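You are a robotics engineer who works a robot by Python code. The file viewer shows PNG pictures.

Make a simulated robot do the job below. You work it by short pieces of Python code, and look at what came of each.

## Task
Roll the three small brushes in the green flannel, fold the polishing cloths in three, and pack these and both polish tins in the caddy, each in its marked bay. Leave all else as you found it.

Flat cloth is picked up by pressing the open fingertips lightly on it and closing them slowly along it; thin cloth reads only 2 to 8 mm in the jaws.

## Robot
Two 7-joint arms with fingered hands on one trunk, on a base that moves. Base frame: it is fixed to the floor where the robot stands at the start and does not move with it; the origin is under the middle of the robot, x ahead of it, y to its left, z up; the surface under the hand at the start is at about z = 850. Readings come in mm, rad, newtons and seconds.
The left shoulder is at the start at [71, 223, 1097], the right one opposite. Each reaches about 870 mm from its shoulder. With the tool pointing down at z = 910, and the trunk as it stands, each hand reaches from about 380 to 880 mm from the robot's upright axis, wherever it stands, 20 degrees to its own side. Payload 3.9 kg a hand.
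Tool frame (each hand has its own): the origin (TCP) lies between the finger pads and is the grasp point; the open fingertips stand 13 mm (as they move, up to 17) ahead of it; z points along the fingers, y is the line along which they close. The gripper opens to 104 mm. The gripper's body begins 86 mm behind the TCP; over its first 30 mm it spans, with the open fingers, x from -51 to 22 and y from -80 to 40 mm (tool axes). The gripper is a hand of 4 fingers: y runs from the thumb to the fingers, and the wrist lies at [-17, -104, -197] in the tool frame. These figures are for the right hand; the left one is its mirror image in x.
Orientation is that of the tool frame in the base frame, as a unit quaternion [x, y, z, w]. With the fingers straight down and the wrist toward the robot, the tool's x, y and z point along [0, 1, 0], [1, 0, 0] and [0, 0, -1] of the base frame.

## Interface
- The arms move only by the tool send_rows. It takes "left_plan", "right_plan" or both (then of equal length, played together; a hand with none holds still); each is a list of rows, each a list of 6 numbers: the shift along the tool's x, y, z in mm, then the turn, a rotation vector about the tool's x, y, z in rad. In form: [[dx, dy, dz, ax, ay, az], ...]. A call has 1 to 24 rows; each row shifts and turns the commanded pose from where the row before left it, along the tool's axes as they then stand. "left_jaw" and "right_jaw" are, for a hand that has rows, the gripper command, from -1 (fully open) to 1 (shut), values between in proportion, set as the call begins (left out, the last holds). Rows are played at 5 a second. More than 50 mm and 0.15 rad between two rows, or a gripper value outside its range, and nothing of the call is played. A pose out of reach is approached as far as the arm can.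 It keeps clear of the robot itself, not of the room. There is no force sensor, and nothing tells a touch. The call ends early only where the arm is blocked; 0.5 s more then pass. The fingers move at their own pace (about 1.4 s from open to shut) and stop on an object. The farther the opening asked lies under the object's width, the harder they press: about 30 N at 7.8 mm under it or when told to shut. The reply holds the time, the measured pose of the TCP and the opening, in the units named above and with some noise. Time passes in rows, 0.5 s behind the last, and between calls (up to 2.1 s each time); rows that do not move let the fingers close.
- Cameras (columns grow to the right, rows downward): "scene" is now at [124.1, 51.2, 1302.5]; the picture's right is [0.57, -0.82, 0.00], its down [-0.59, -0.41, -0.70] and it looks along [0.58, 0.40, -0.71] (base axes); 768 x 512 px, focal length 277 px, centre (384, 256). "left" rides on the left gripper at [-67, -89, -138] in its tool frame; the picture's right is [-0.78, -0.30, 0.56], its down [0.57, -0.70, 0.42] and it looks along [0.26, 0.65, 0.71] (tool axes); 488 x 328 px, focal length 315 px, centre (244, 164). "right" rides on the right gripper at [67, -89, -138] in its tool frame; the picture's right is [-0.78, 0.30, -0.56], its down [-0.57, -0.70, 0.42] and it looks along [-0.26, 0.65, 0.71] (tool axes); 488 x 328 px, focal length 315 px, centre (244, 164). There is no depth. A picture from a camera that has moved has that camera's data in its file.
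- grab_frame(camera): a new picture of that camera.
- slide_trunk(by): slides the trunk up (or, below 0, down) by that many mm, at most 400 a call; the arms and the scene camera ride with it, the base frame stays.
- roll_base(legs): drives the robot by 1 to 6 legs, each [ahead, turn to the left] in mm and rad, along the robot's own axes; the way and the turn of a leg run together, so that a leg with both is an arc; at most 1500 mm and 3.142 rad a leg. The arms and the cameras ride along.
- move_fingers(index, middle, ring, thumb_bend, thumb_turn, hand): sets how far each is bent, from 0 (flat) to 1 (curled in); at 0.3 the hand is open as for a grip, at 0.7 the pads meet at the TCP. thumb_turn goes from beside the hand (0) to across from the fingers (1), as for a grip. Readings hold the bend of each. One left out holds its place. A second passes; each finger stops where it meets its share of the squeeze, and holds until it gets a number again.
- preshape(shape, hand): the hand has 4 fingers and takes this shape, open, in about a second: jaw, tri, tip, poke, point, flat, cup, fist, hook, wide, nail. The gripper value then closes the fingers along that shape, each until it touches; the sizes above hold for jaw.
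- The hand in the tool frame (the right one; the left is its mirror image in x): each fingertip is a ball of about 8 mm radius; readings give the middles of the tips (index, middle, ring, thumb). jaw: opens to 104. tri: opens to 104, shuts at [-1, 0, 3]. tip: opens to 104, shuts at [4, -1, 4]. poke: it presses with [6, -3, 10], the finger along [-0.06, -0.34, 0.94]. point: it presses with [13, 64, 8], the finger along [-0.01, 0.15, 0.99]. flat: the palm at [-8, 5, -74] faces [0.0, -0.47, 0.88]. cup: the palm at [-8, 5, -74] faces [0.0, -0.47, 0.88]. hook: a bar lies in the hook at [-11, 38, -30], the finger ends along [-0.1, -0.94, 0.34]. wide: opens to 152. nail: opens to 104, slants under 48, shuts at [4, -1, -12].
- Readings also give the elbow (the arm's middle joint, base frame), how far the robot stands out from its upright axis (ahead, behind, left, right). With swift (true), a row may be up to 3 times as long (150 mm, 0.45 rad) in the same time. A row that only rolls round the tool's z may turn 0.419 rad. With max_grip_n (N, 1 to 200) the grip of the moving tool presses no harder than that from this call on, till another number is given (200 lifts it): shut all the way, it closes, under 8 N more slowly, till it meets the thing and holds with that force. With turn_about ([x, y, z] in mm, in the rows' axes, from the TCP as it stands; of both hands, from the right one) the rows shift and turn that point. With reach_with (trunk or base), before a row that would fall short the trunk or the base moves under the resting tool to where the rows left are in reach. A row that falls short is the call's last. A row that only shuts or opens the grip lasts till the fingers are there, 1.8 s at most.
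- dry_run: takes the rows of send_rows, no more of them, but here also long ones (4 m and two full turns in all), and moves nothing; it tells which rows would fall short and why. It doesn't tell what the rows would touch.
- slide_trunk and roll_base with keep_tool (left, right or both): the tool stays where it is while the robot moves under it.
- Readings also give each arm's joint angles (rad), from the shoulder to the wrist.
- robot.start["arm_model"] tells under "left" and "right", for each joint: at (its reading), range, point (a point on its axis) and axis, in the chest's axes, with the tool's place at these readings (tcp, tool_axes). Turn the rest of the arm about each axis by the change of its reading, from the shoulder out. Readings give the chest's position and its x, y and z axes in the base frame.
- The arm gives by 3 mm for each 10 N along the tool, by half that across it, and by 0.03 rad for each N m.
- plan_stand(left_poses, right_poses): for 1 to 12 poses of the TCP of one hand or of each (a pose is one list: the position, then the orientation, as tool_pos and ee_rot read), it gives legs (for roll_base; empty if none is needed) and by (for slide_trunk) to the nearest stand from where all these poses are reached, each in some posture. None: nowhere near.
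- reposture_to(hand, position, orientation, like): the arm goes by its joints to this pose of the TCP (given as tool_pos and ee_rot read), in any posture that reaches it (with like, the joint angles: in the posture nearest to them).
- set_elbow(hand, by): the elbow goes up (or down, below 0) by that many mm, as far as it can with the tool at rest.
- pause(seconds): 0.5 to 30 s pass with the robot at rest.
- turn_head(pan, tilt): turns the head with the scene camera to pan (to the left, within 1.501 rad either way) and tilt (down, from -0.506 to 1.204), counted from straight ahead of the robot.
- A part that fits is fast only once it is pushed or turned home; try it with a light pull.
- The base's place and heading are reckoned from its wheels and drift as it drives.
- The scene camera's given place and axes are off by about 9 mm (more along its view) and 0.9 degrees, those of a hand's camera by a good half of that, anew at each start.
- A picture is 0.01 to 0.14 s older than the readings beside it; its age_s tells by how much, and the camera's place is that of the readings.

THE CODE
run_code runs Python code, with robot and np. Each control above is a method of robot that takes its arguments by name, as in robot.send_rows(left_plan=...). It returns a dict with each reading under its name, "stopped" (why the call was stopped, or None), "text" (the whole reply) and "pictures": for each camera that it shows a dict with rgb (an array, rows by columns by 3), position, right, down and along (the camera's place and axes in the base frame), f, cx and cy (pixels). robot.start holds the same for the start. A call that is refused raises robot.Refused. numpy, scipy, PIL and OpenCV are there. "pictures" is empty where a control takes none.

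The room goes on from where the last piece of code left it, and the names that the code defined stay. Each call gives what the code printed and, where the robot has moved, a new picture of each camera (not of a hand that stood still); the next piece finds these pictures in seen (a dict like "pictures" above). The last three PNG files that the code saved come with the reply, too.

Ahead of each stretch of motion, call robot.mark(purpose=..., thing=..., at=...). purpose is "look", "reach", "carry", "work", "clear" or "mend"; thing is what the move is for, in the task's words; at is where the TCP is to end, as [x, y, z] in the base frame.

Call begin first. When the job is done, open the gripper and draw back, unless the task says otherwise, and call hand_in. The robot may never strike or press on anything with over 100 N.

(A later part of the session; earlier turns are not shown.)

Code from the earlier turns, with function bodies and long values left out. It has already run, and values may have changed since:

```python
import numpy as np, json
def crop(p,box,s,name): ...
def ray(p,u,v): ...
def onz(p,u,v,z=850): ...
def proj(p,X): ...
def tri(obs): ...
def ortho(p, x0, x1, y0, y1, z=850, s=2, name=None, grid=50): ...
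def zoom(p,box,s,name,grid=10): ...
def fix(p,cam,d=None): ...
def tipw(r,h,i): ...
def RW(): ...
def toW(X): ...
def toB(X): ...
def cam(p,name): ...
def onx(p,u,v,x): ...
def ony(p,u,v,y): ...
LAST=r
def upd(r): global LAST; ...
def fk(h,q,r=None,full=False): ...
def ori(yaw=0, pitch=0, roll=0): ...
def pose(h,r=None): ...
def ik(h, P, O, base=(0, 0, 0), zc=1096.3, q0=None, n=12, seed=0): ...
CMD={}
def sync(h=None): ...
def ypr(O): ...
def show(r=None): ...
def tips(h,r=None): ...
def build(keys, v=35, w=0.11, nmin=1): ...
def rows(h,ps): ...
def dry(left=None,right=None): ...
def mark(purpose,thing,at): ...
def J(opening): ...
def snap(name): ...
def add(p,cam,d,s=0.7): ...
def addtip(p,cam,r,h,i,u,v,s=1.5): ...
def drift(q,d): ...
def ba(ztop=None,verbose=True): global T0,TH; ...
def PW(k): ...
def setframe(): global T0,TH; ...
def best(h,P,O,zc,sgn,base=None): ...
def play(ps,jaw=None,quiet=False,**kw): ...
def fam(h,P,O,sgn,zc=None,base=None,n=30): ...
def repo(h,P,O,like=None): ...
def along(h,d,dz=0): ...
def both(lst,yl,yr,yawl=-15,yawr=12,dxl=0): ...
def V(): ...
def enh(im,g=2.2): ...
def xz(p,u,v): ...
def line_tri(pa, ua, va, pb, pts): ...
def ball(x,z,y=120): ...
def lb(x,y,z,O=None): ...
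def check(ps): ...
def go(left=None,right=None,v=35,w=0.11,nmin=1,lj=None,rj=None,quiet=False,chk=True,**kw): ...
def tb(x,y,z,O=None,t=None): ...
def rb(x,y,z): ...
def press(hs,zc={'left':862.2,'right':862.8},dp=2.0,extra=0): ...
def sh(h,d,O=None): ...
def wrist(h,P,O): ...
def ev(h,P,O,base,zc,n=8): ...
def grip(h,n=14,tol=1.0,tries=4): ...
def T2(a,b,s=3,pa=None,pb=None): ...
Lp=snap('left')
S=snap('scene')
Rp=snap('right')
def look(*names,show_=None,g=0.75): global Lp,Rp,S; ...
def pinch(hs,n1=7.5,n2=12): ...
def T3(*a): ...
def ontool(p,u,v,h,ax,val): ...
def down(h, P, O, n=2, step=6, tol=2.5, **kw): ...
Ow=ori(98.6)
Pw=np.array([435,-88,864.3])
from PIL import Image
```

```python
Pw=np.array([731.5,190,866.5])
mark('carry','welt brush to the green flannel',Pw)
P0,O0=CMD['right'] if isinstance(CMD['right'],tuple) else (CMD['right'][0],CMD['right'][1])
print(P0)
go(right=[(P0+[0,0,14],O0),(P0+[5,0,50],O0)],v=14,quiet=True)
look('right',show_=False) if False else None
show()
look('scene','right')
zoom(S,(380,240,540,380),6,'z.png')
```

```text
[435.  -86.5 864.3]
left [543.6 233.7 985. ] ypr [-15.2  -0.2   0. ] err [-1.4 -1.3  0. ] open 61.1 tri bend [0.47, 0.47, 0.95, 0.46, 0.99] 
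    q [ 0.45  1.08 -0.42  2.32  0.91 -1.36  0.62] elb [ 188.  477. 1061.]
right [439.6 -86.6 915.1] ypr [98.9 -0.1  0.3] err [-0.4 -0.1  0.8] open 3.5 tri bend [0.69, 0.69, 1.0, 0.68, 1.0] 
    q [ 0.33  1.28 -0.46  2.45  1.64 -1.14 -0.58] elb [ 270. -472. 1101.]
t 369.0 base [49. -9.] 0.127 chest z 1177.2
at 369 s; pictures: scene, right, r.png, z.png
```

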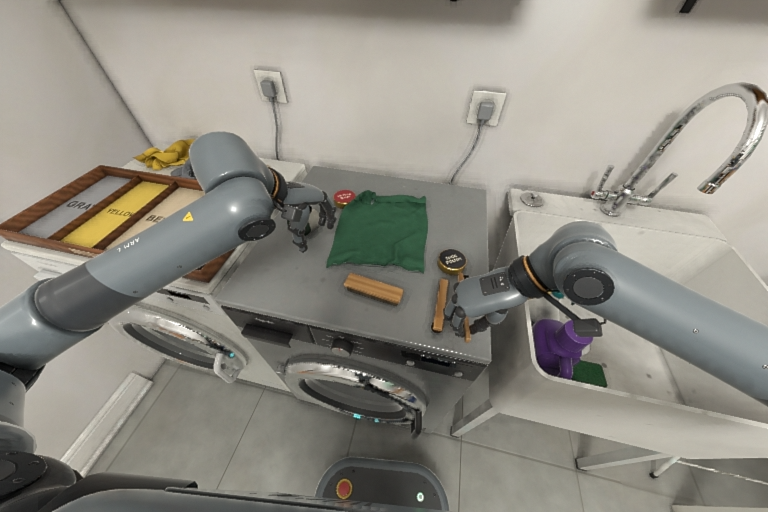

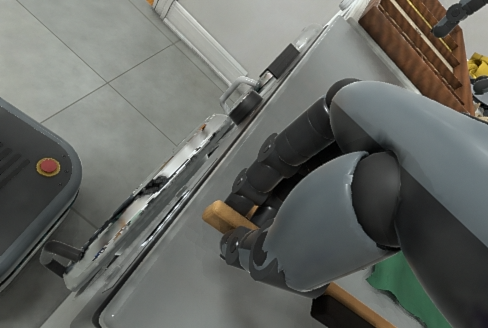

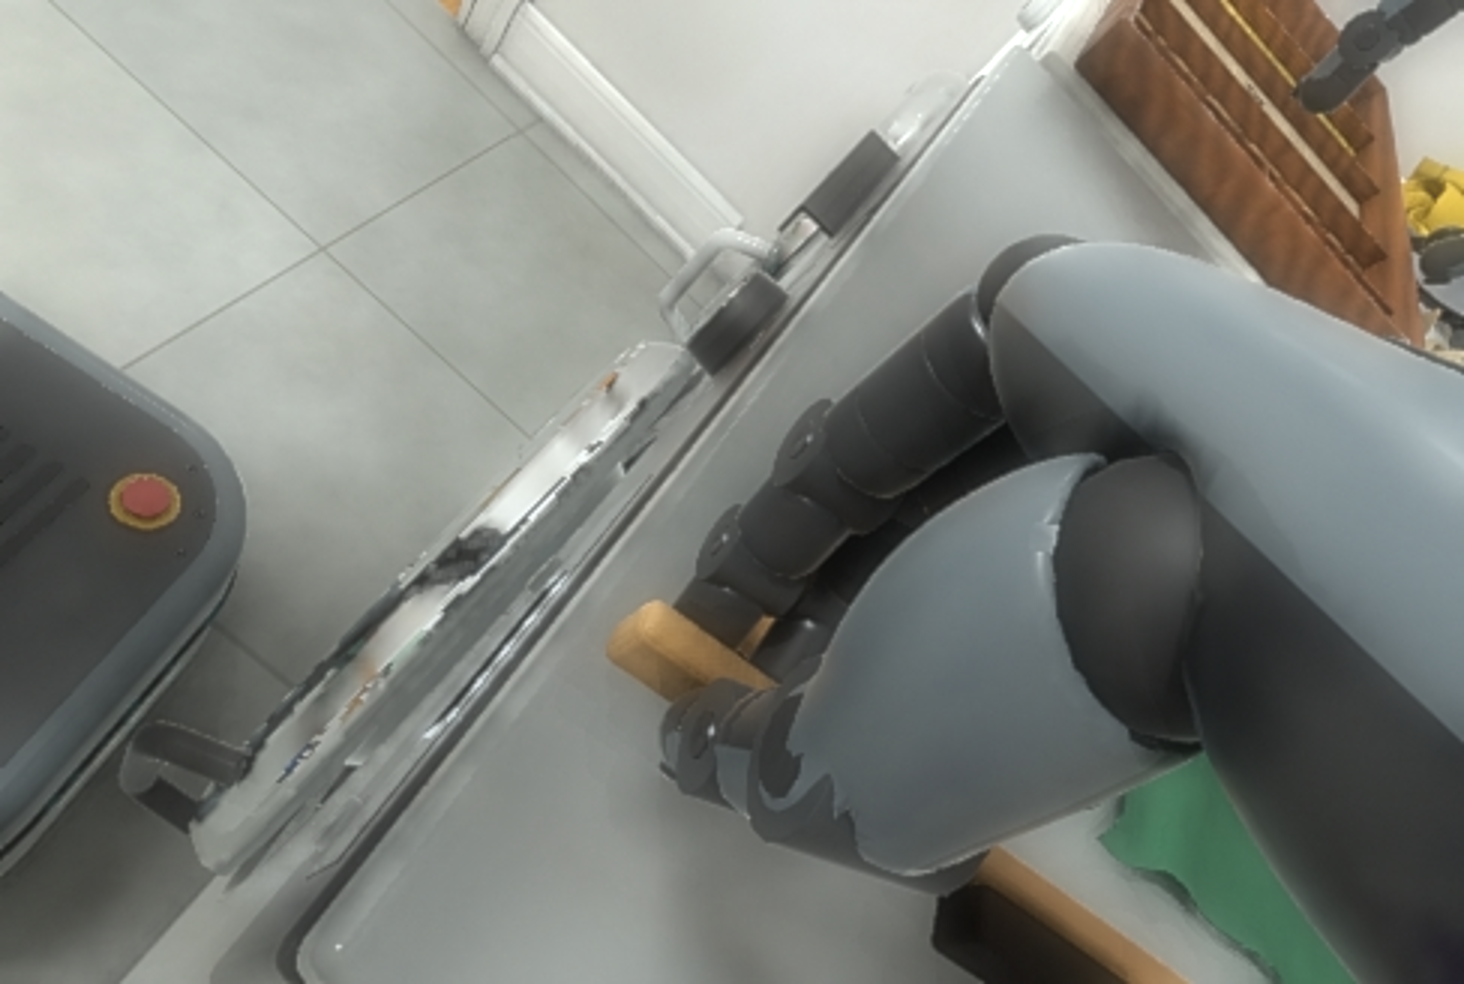

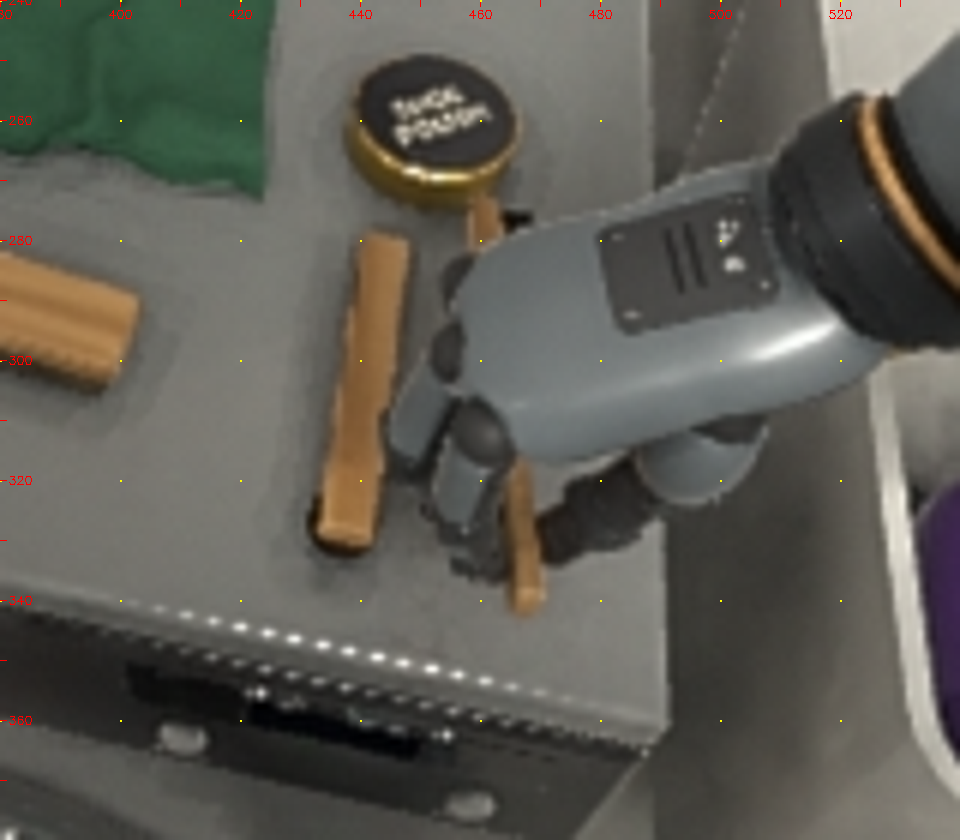

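```python
go(right=[([560,20,945],ori(55)),([700,165,925],ori(12)),(Pw+[0,0,17],ori(5))],
   left=[([530,290,992],ori(-15)),([520,350,1000],ori(-15)),([515,375,1000],ori(-15))],v=42,w=0.14)
look('scene','right','left')
ortho(S,560,920,-50,330,z=875,s=3,name='o.png')
```

```text
left [514.6 375.3 999.7] ypr [-14.9  -0.2   0. ] err [-0.4  0.3 -0.3] open 61.1 tri bend [0.47, 0.47, 0.95, 0.46, 0.99] 
    q [ 0.05  1.24  0.09  2.24  1.23 -1.26  0.26] elb [  90.  500. 1090.]
right [728.7 192.2 882. ] ypr [ 5.4  0.1 -0.1] err [-2.8  2.2 -1.5] open 3.9 tri bend [0.69, 0.69, 1.0, 0.68, 1.0] 
    q [ 1.19  0.03 -1.05  0.89  0.46 -1.22  1.16] elb [ 411. -109. 1077.]
t 372.7 base [49. -9.] 0.127 chest z 1177.2
at 373 s; pictures: scene, right, left, r.png, l.png, o.png
```

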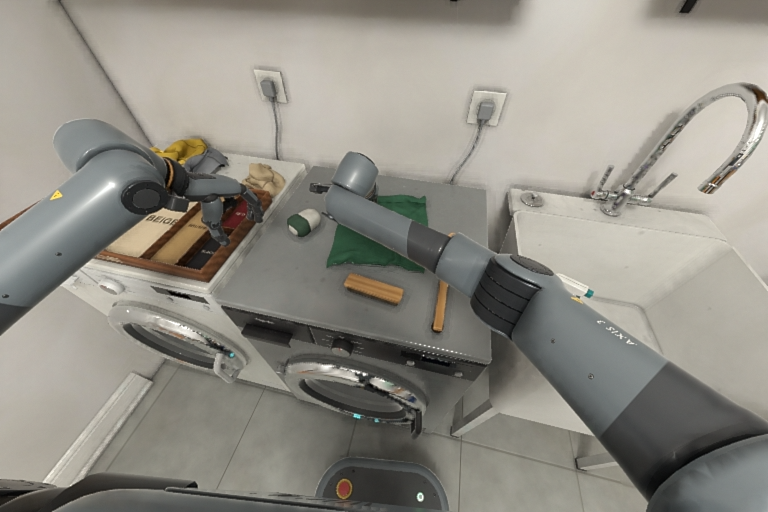

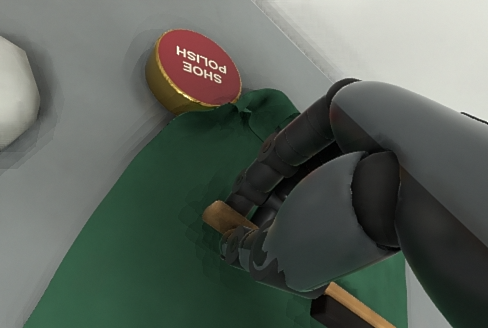

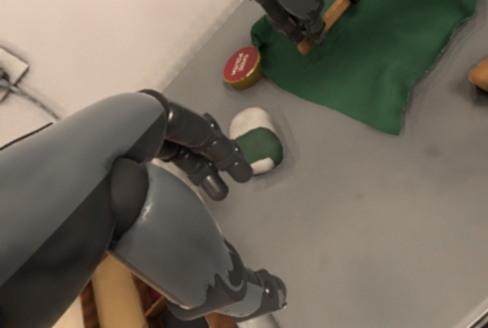

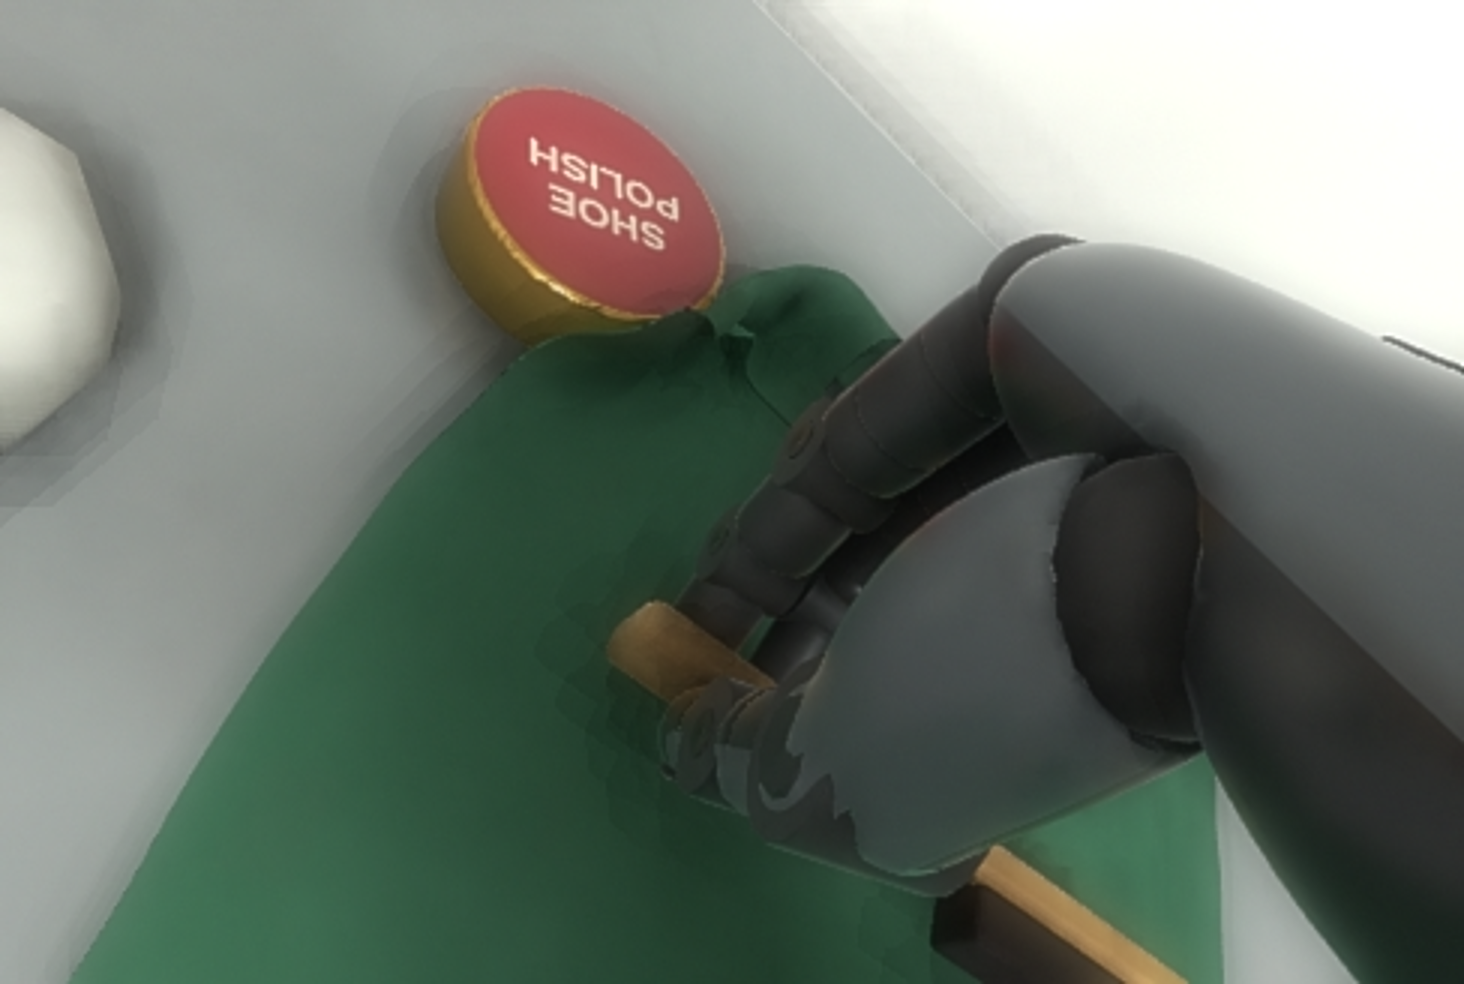

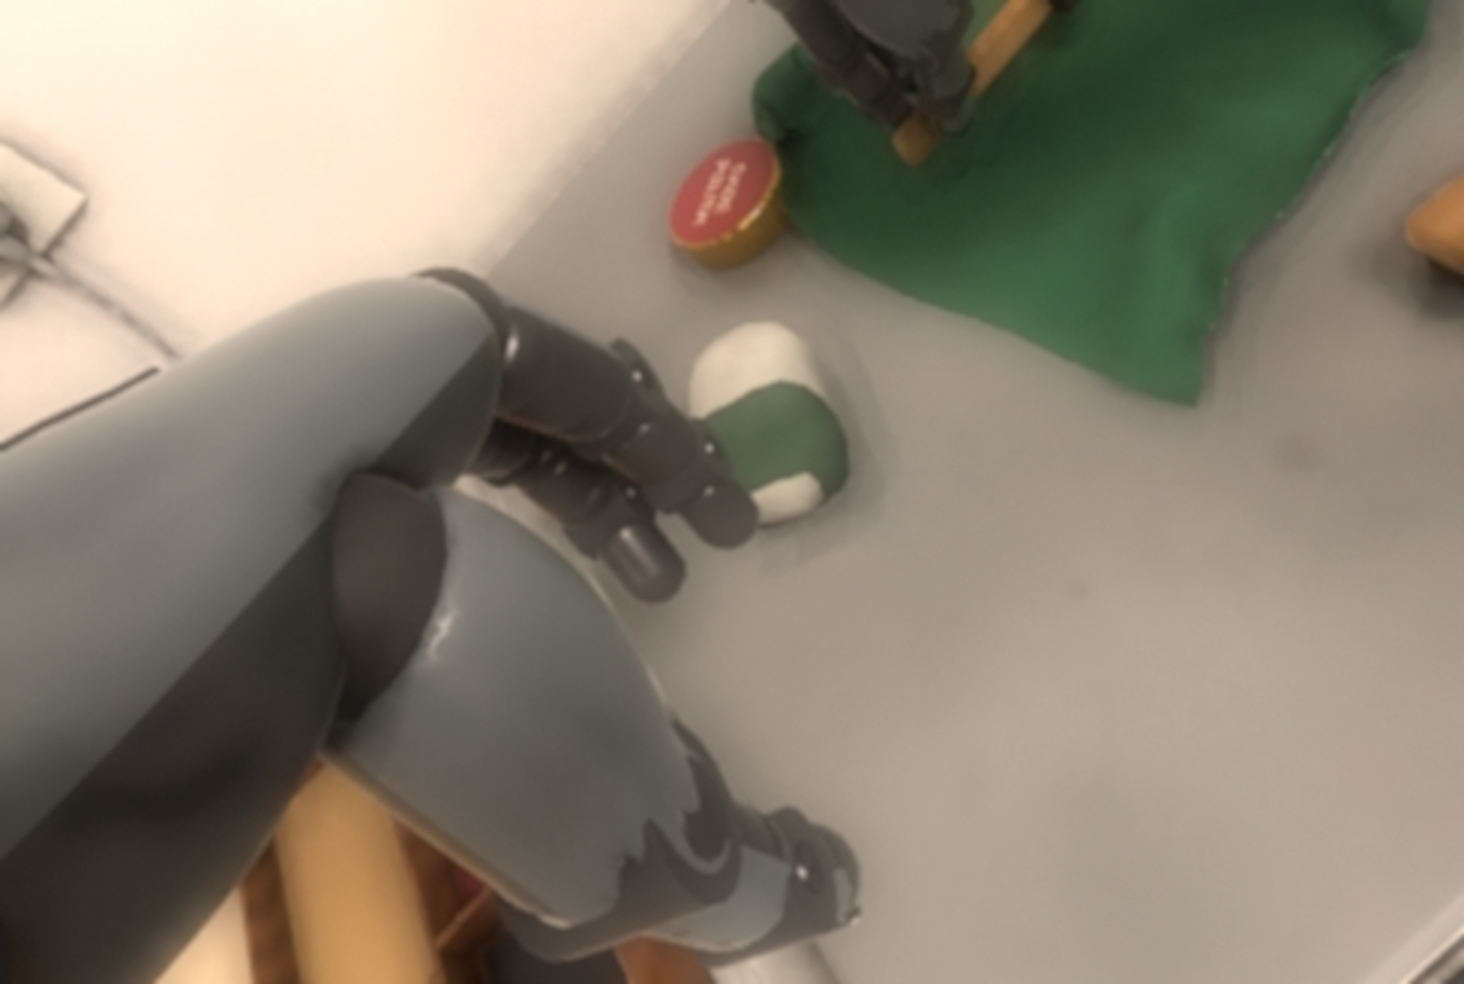

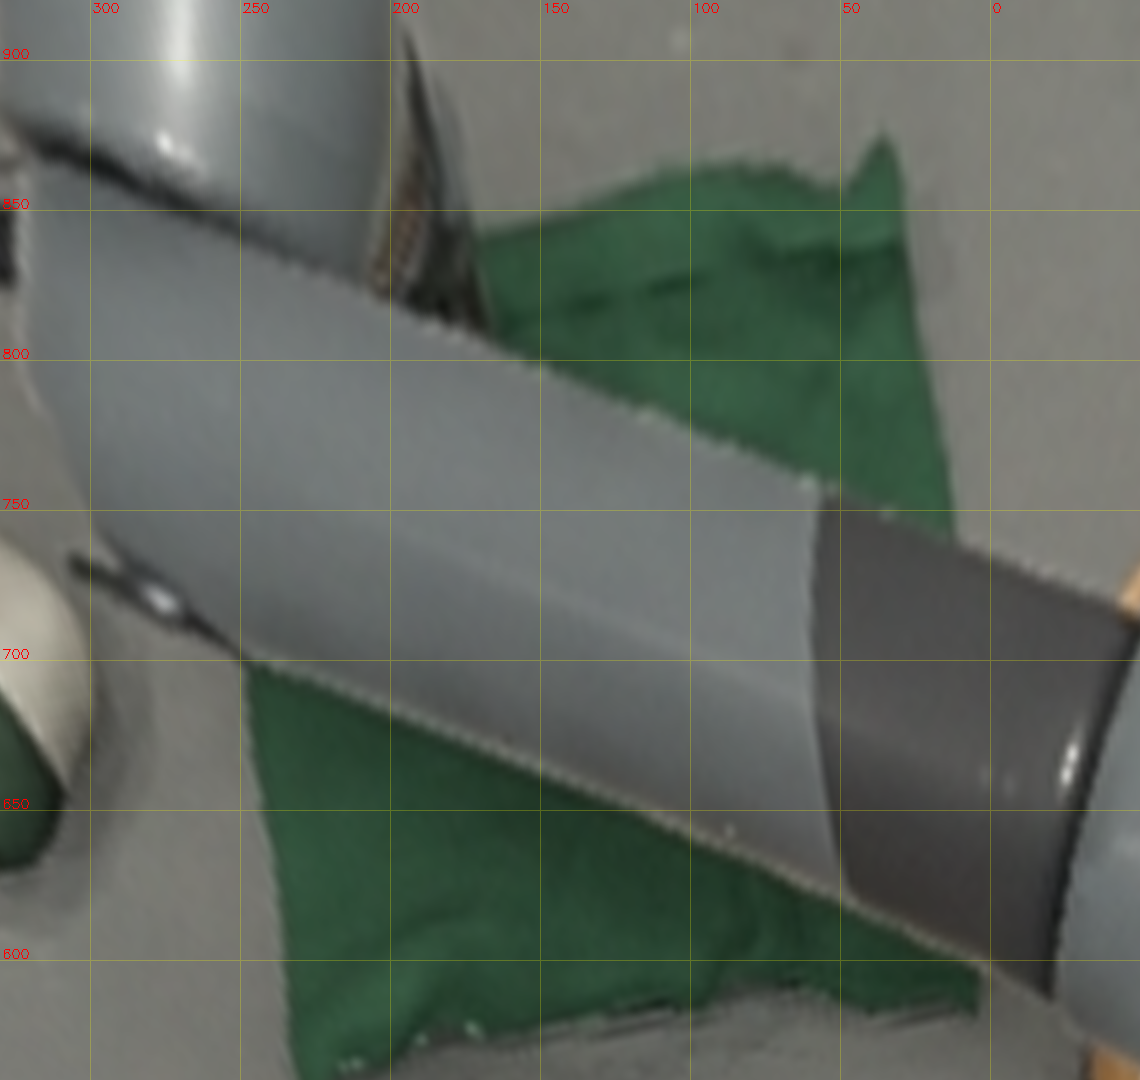

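```python
Pw2=Pw+[2.5,-2,0]
down('right',Pw2,ori(5),n=1,step=7)
show()
mark('clear','welt brush',Pw2+[0,0,60])
go(right=[(Pw2+[0,0,1.0],ori(5))],rj=J(26),nmin=3,quiet=True)
go(right=[(Pw2+[0,0,22],ori(5)),(Pw2+[-15,-20,62],ori(10))],v=22)
look('scene','right','left')
```

```text
[734.9 189.8 864.1] -2.4
left [514.9 375.6 999.4] ypr [-14.9  -0.2   0. ] err [-0.1  0.6 -0.6] open 61.1 tri bend [0.47, 0.47, 0.95, 0.46, 0.99] 
    q [ 0.05  1.24  0.09  2.24  1.23 -1.26  0.26] elb [  90.  500. 1090.]
right [734.9 189.8 864.1] ypr [ 5.3 -0.  -0.2] err [ 0.9  1.8 -2.4] open 3.9 tri bend [0.69, 0.69, 1.0, 0.68, 1.0] 
    q [ 1.18  0.02 -1.06  0.85  0.45 -1.18  1.16] elb [ 410. -108. 1069.]
t 373.8 base [49. -9.] 0.127 chest z 1177.2
left [514.8 376.3 999.8] ypr [-14.9  -0.2   0. ] err [-0.2  1.3 -0.2] open 61.1 tri bend [0.47, 0.47, 0.95, 0.46, 0.99] 
    q [ 0.05  1.24  0.09  2.24  1.23 -1.26  0.26] elb [  90.  500. 1090.]
right [718.  169.1 925.7] ypr [10.  -0.  -0.2] err [-1.   1.1 -2.8] open 24.6 tri bend [0.6, 0.59, 0.95, 0.6, 1.0] 
    q [ 1.15  0.19 -1.    1.18  0.5  -1.33  1.08] elb [ 425. -154. 1077.]
t 377.1 base [49. -9.] 0.127 chest z 1178.4
at 377 s; pictures: scene, right, r.png, l.png
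```

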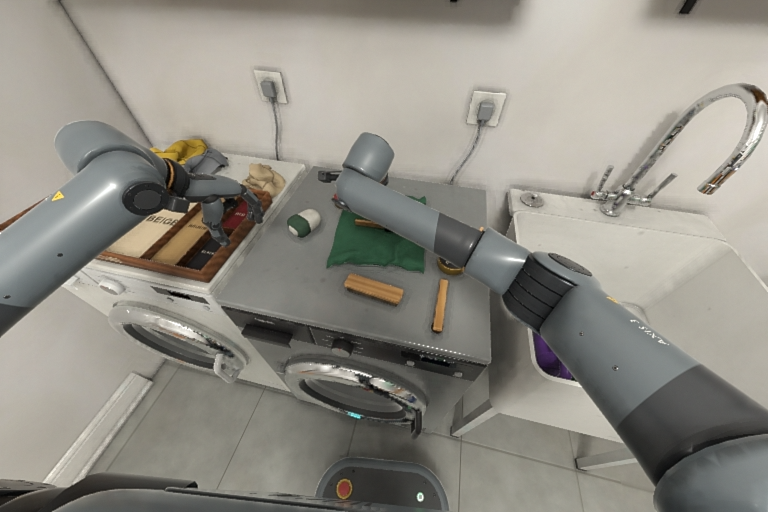

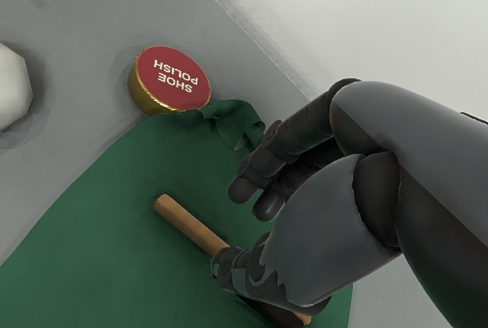

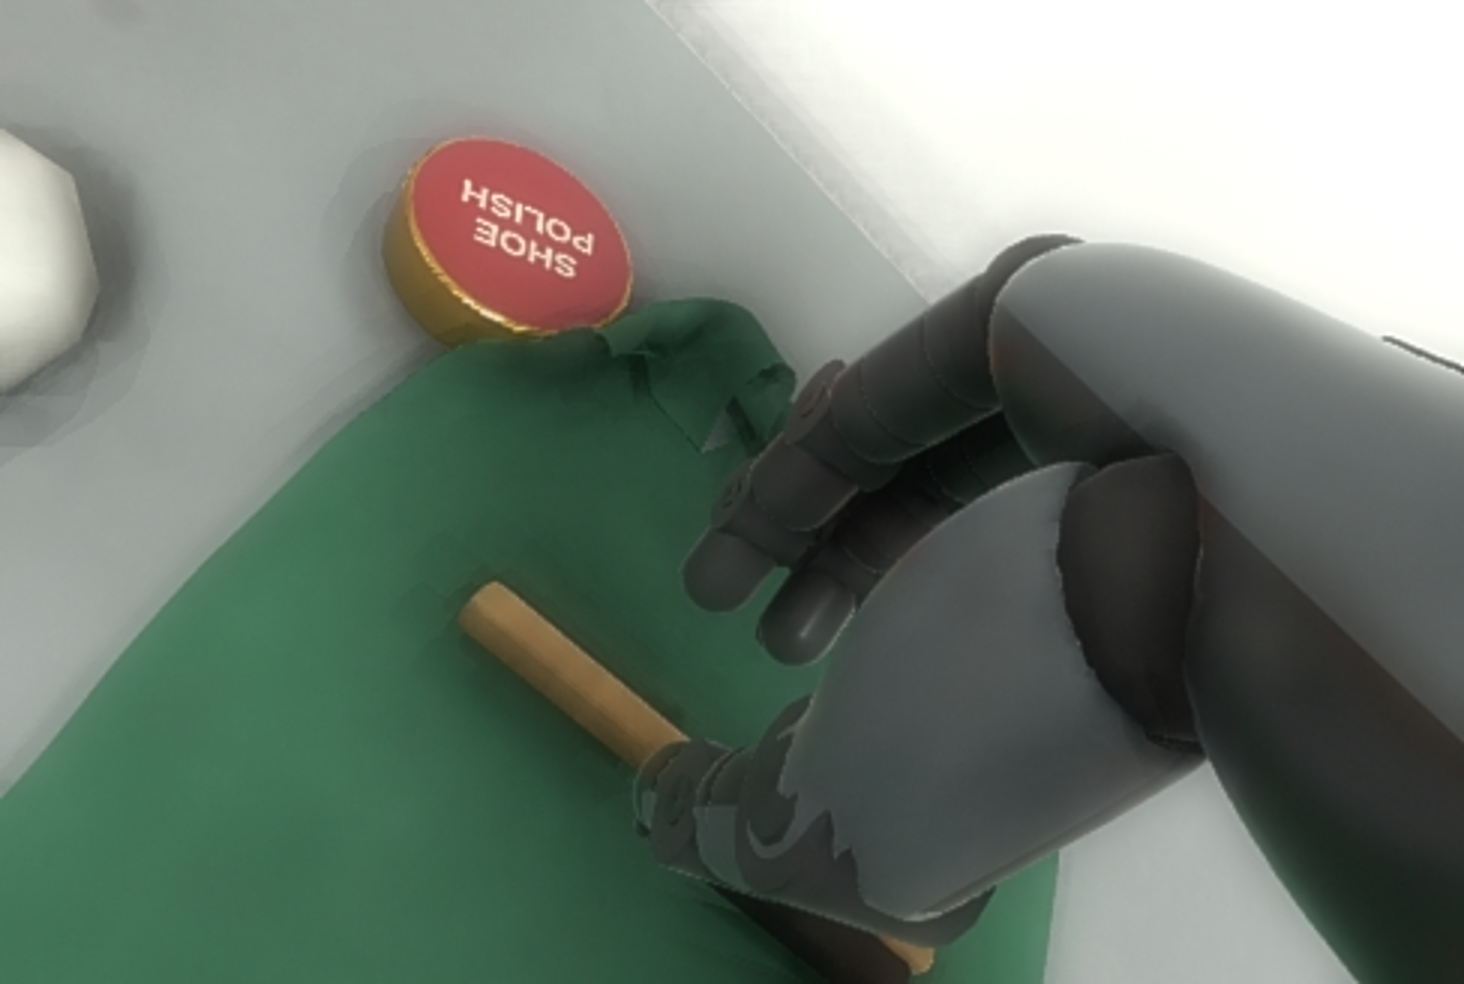

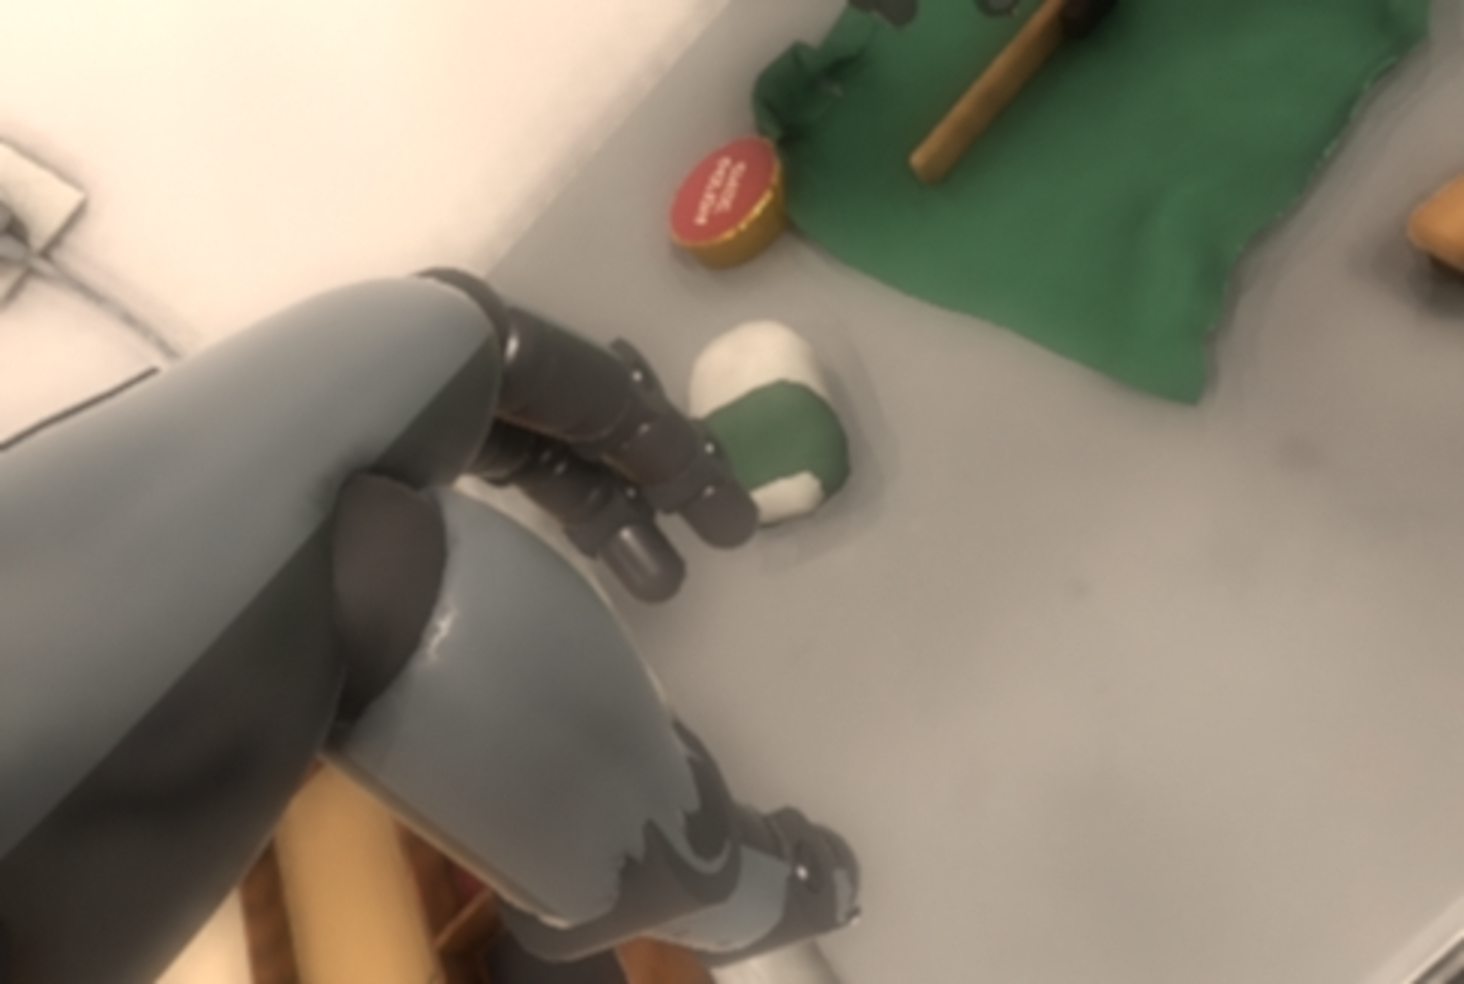

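```python
print('welt handle end top', T2((497,583),(912,160)))
print(onz(Rp,497/3,583/3,864), onz(Rp,933/3,955/3,864), onz(Rp,690/3,742/3,864))
Od=ori(87.3)
hd=np.array([448,-38.5]); ud=np.array([139,-6.5]); ud=ud/np.linalg.norm(ud)
Pd=np.r_[hd+ud*42,871.0]
mark('reach','dauber brush',Pd)
go(right=[([620,70,950],ori(45)),([505,-30,935],ori(82)),(Pd+[0,0,32],Od)],rj=J(46),v=42,w=0.14)
look('scene','right')
ortho(S,400,920,-170,330,z=864,s=2.4,name='o.png')
```

```text
[736.3 210.9 867. ] [[0.3, 1.3], [-0.7, 0.2]]
welt handle end top [736.25573269 210.86587258 867.03482513]
[738.62086681 211.45296584 864.        ] [742.0006053   61.84144773 864.        ] [741.20528995 150.04406721 864.        ]
left [ 514.8  376.1 1000. ] ypr [-14.9  -0.2   0. ] err [-0.2  1.1  0. ] open 61.1 tri bend [0.47, 0.47, 0.95, 0.46, 0.99] 
    q [ 0.05  1.24  0.09  2.24  1.23 -1.26  0.26] elb [  90.  500. 1090.]
right [490.3 -40.7 902.5] ypr [87.6 -0.1  0. ] err [ 0.4 -0.3 -0.5] open 44.3 tri bend [0.52, 0.52, 0.95, 0.54, 1.0] 
    q [ 0.48  1.09 -0.64  2.32  1.38 -1.12 -0.32] elb [ 308. -437. 1065.]
t 379.7 base [49. -9.] 0.127 chest z 1177.9
at 380 s; pictures: scene, right, r.png, o.png
```

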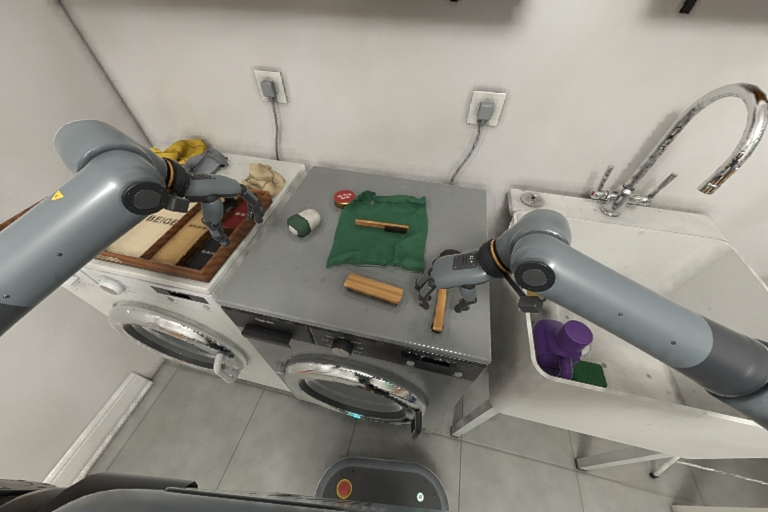

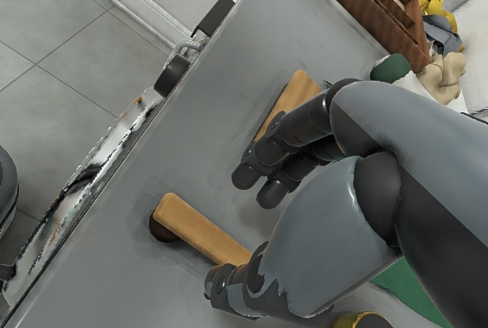

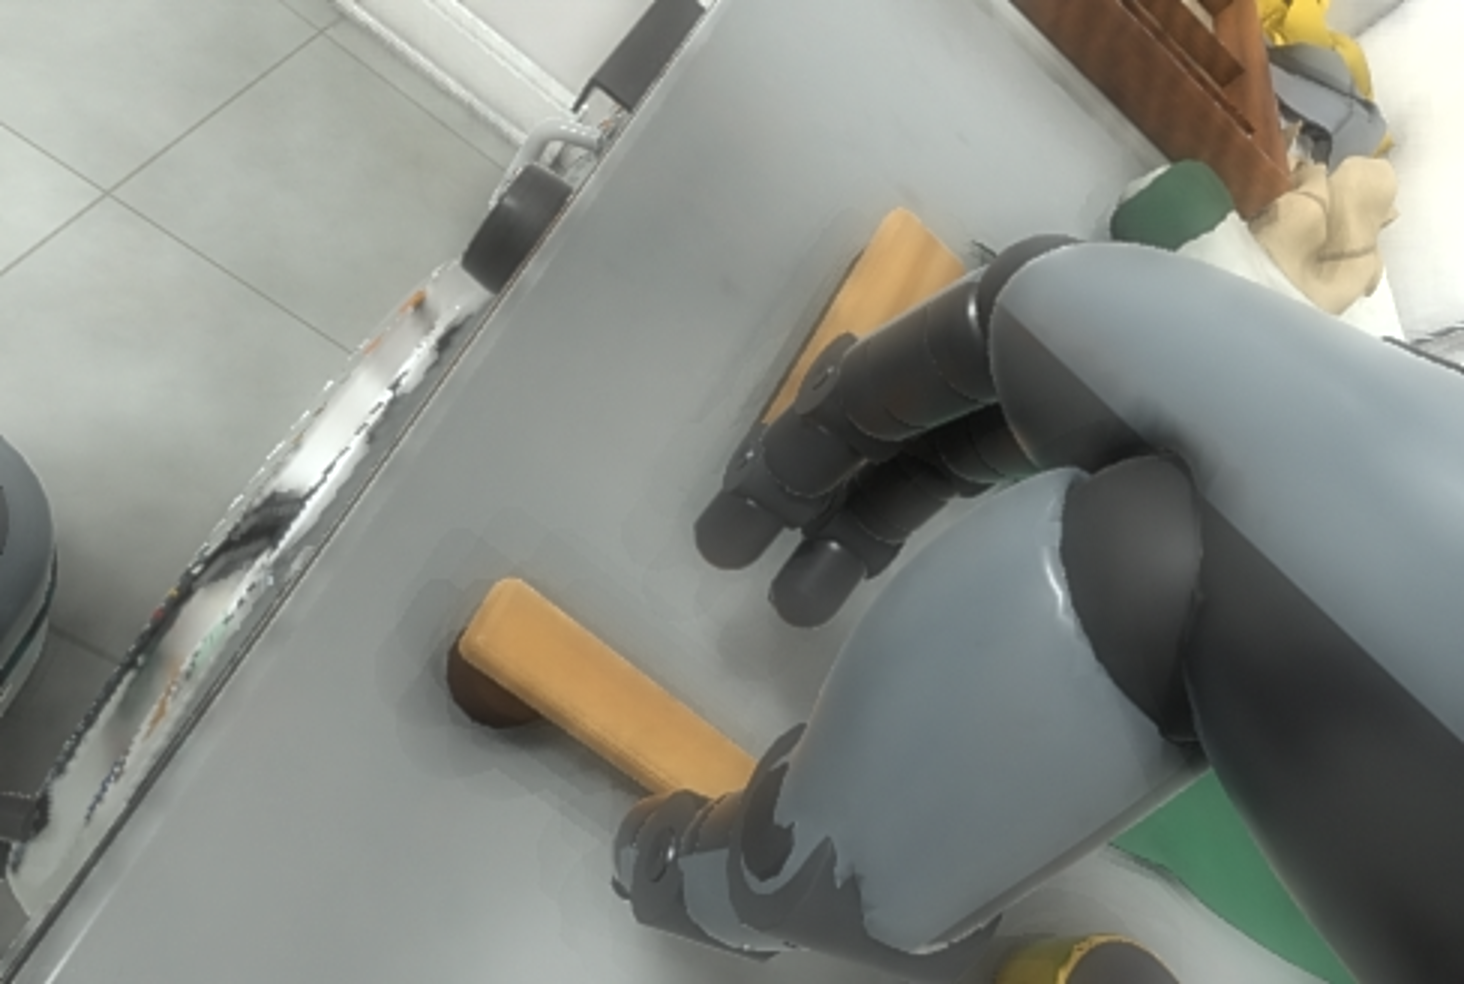

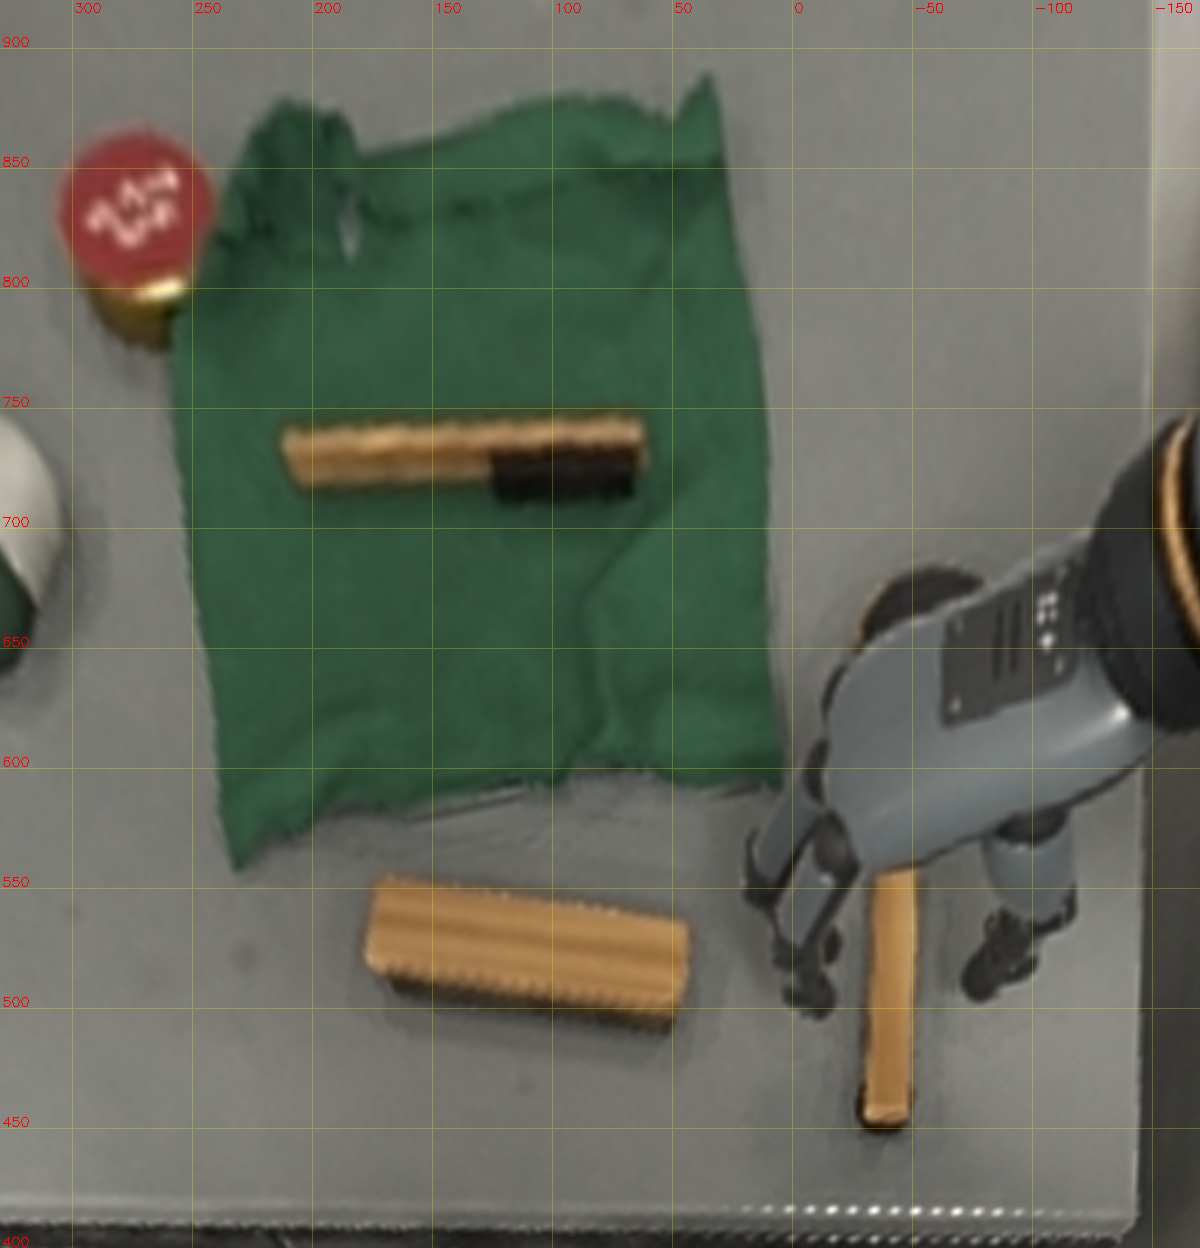

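```python
for z in (873,876,879):
    print(z,onz(Rp,512/3,584/3,z).round(1),onz(Rp,470/3,645/3,z).round(1))
# edges of the handle top
for (u,v) in ((600,640),(700,718),(750,758)):
    print([onz(Rp,u/3,v/3,z).round(1) for z in (868,872)])
zoom(S,(420,290,470,345),16,'z.png',grid=5)
print(tips('right'))
```

```text
873 [450.2 -29.9 873. ] [448.4 -45.3 873. ]
876 [449.6 -31.5 876. ] [447.9 -46.7 876. ]
879 [449.1 -33.2 879. ] [447.3 -48.1 879. ]
[array([473. , -27.8, 868. ]), array([471.7, -30.1, 872. ])]
[array([500.6, -31.8, 868. ]), array([498.7, -33.9, 872. ])]
[array([515.1, -34. , 868. ]), array([512.9, -36.1, 872. ])]
[[481.25797769  -8.61217348 898.24070725]
 [502.2665293  -11.20601427 896.33735521]
 [520.20122843 -49.07914747 956.40450387]
 [489.66940607 -72.42232436 899.46239365]]
at 380 s; pictures: z.png
```

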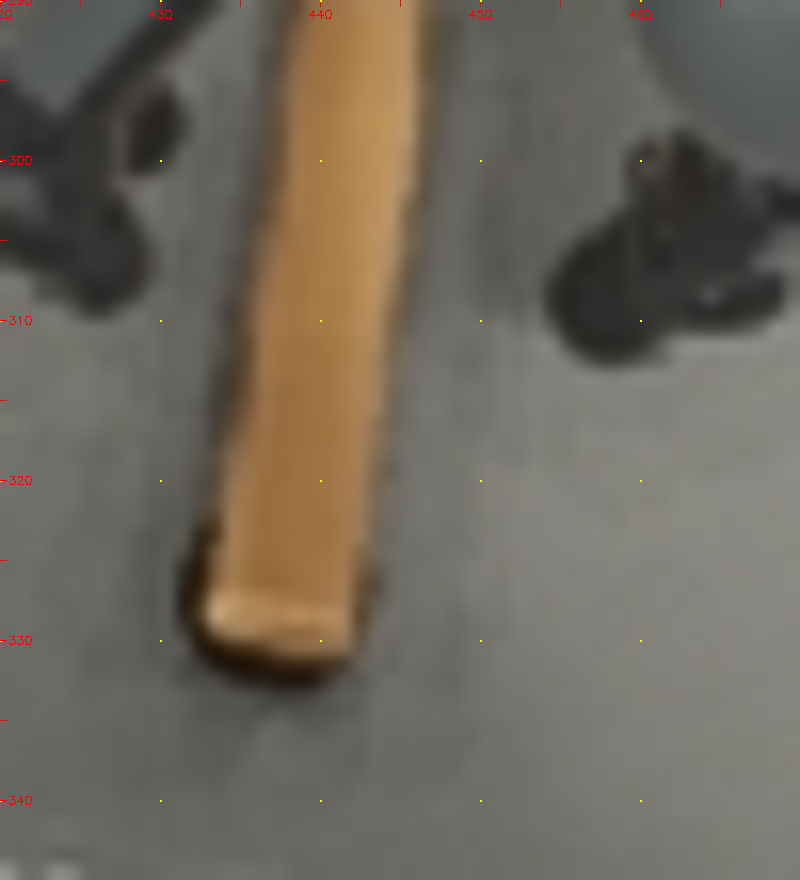

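```python
print(T3((S,437.7,327.5),(Rp,491/3,614/3)) if False else tri([(S,437.7,327.5),(Rp,491/3,614/3)]))
Pd=np.array([489.5,-40.6,871.0])
down('right',Pd,Od,n=1,step=6)
grip('right',14)
show()
print(tips('right').round(1))
mark('carry','dauber brush to the green flannel',[722,160,877])
go(right=[(Pd+[0,0,14],Od),(Pd+[8,4,48],Od)],v=16)
look('scene','right')
zoom(S,(380,240,540,380),6,'z.png')
```

```text
(array([450.2645168 , -38.7539201 , 877.75041824]), [array([0.4, 1.1]), array([ 4. , -0.3])])
[491.3 -40.  869.8] -1.2
open 12.3 [0.67, 0.67, 0.99, 0.63, 1.0] 383.4
open 12.3 [0.67, 0.67, 1.0, 0.63, 1.0] 383.9
left [ 514.7  376.1 1000. ] ypr [-14.9  -0.2   0. ] err [-0.3  1.1  0. ] open 61.1 tri bend [0.47, 0.47, 0.95, 0.46, 0.99] 
    q [ 0.05  1.24  0.09  2.24  1.23 -1.26  0.26] elb [  90.  500. 1090.]
right [491.2 -40.  869.8] ypr [87.5 -0.1  0.1] err [ 1.7  0.6 -1.2] open 12.3 tri bend [0.67, 0.67, 1.0, 0.63, 1.0] 
    q [ 0.45  1.06 -0.7   2.28  1.31 -1.08 -0.35] elb [ 302. -433. 1052.]
t 383.9 base [49. -9.] 0.127 chest z 1177.9
[[483.6 -27.5 865.7]
 [502.5 -28.2 866.1]
 [520.4 -46.7 933.3]
 [490.8 -57.  868.4]]
left [514.7 376.2 999.9] ypr [-14.9  -0.2   0. ] err [-0.3  1.2 -0.1] open 61.1 tri bend [0.47, 0.47, 0.95, 0.46, 0.99] 
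    q [ 0.05  1.24  0.09  2.24  1.23 -1.26  0.26] elb [  90.  500. 1090.]
right [497.8 -35.  916.8] ypr [87.5 -0.2  0.1] err [ 0.3  1.6 -2.2] open 12.3 tri bend [0.67, 0.67, 1.0, 0.63, 1.0] 
    q [ 0.53  1.08 -0.63  2.3   1.41 -1.16 -0.3 ] elb [ 317. -434. 1069.]
t 385.2 base [49. -9.] 0.127 chest z 1177.9
at 385 s; pictures: scene, right, r.png, z.png
```

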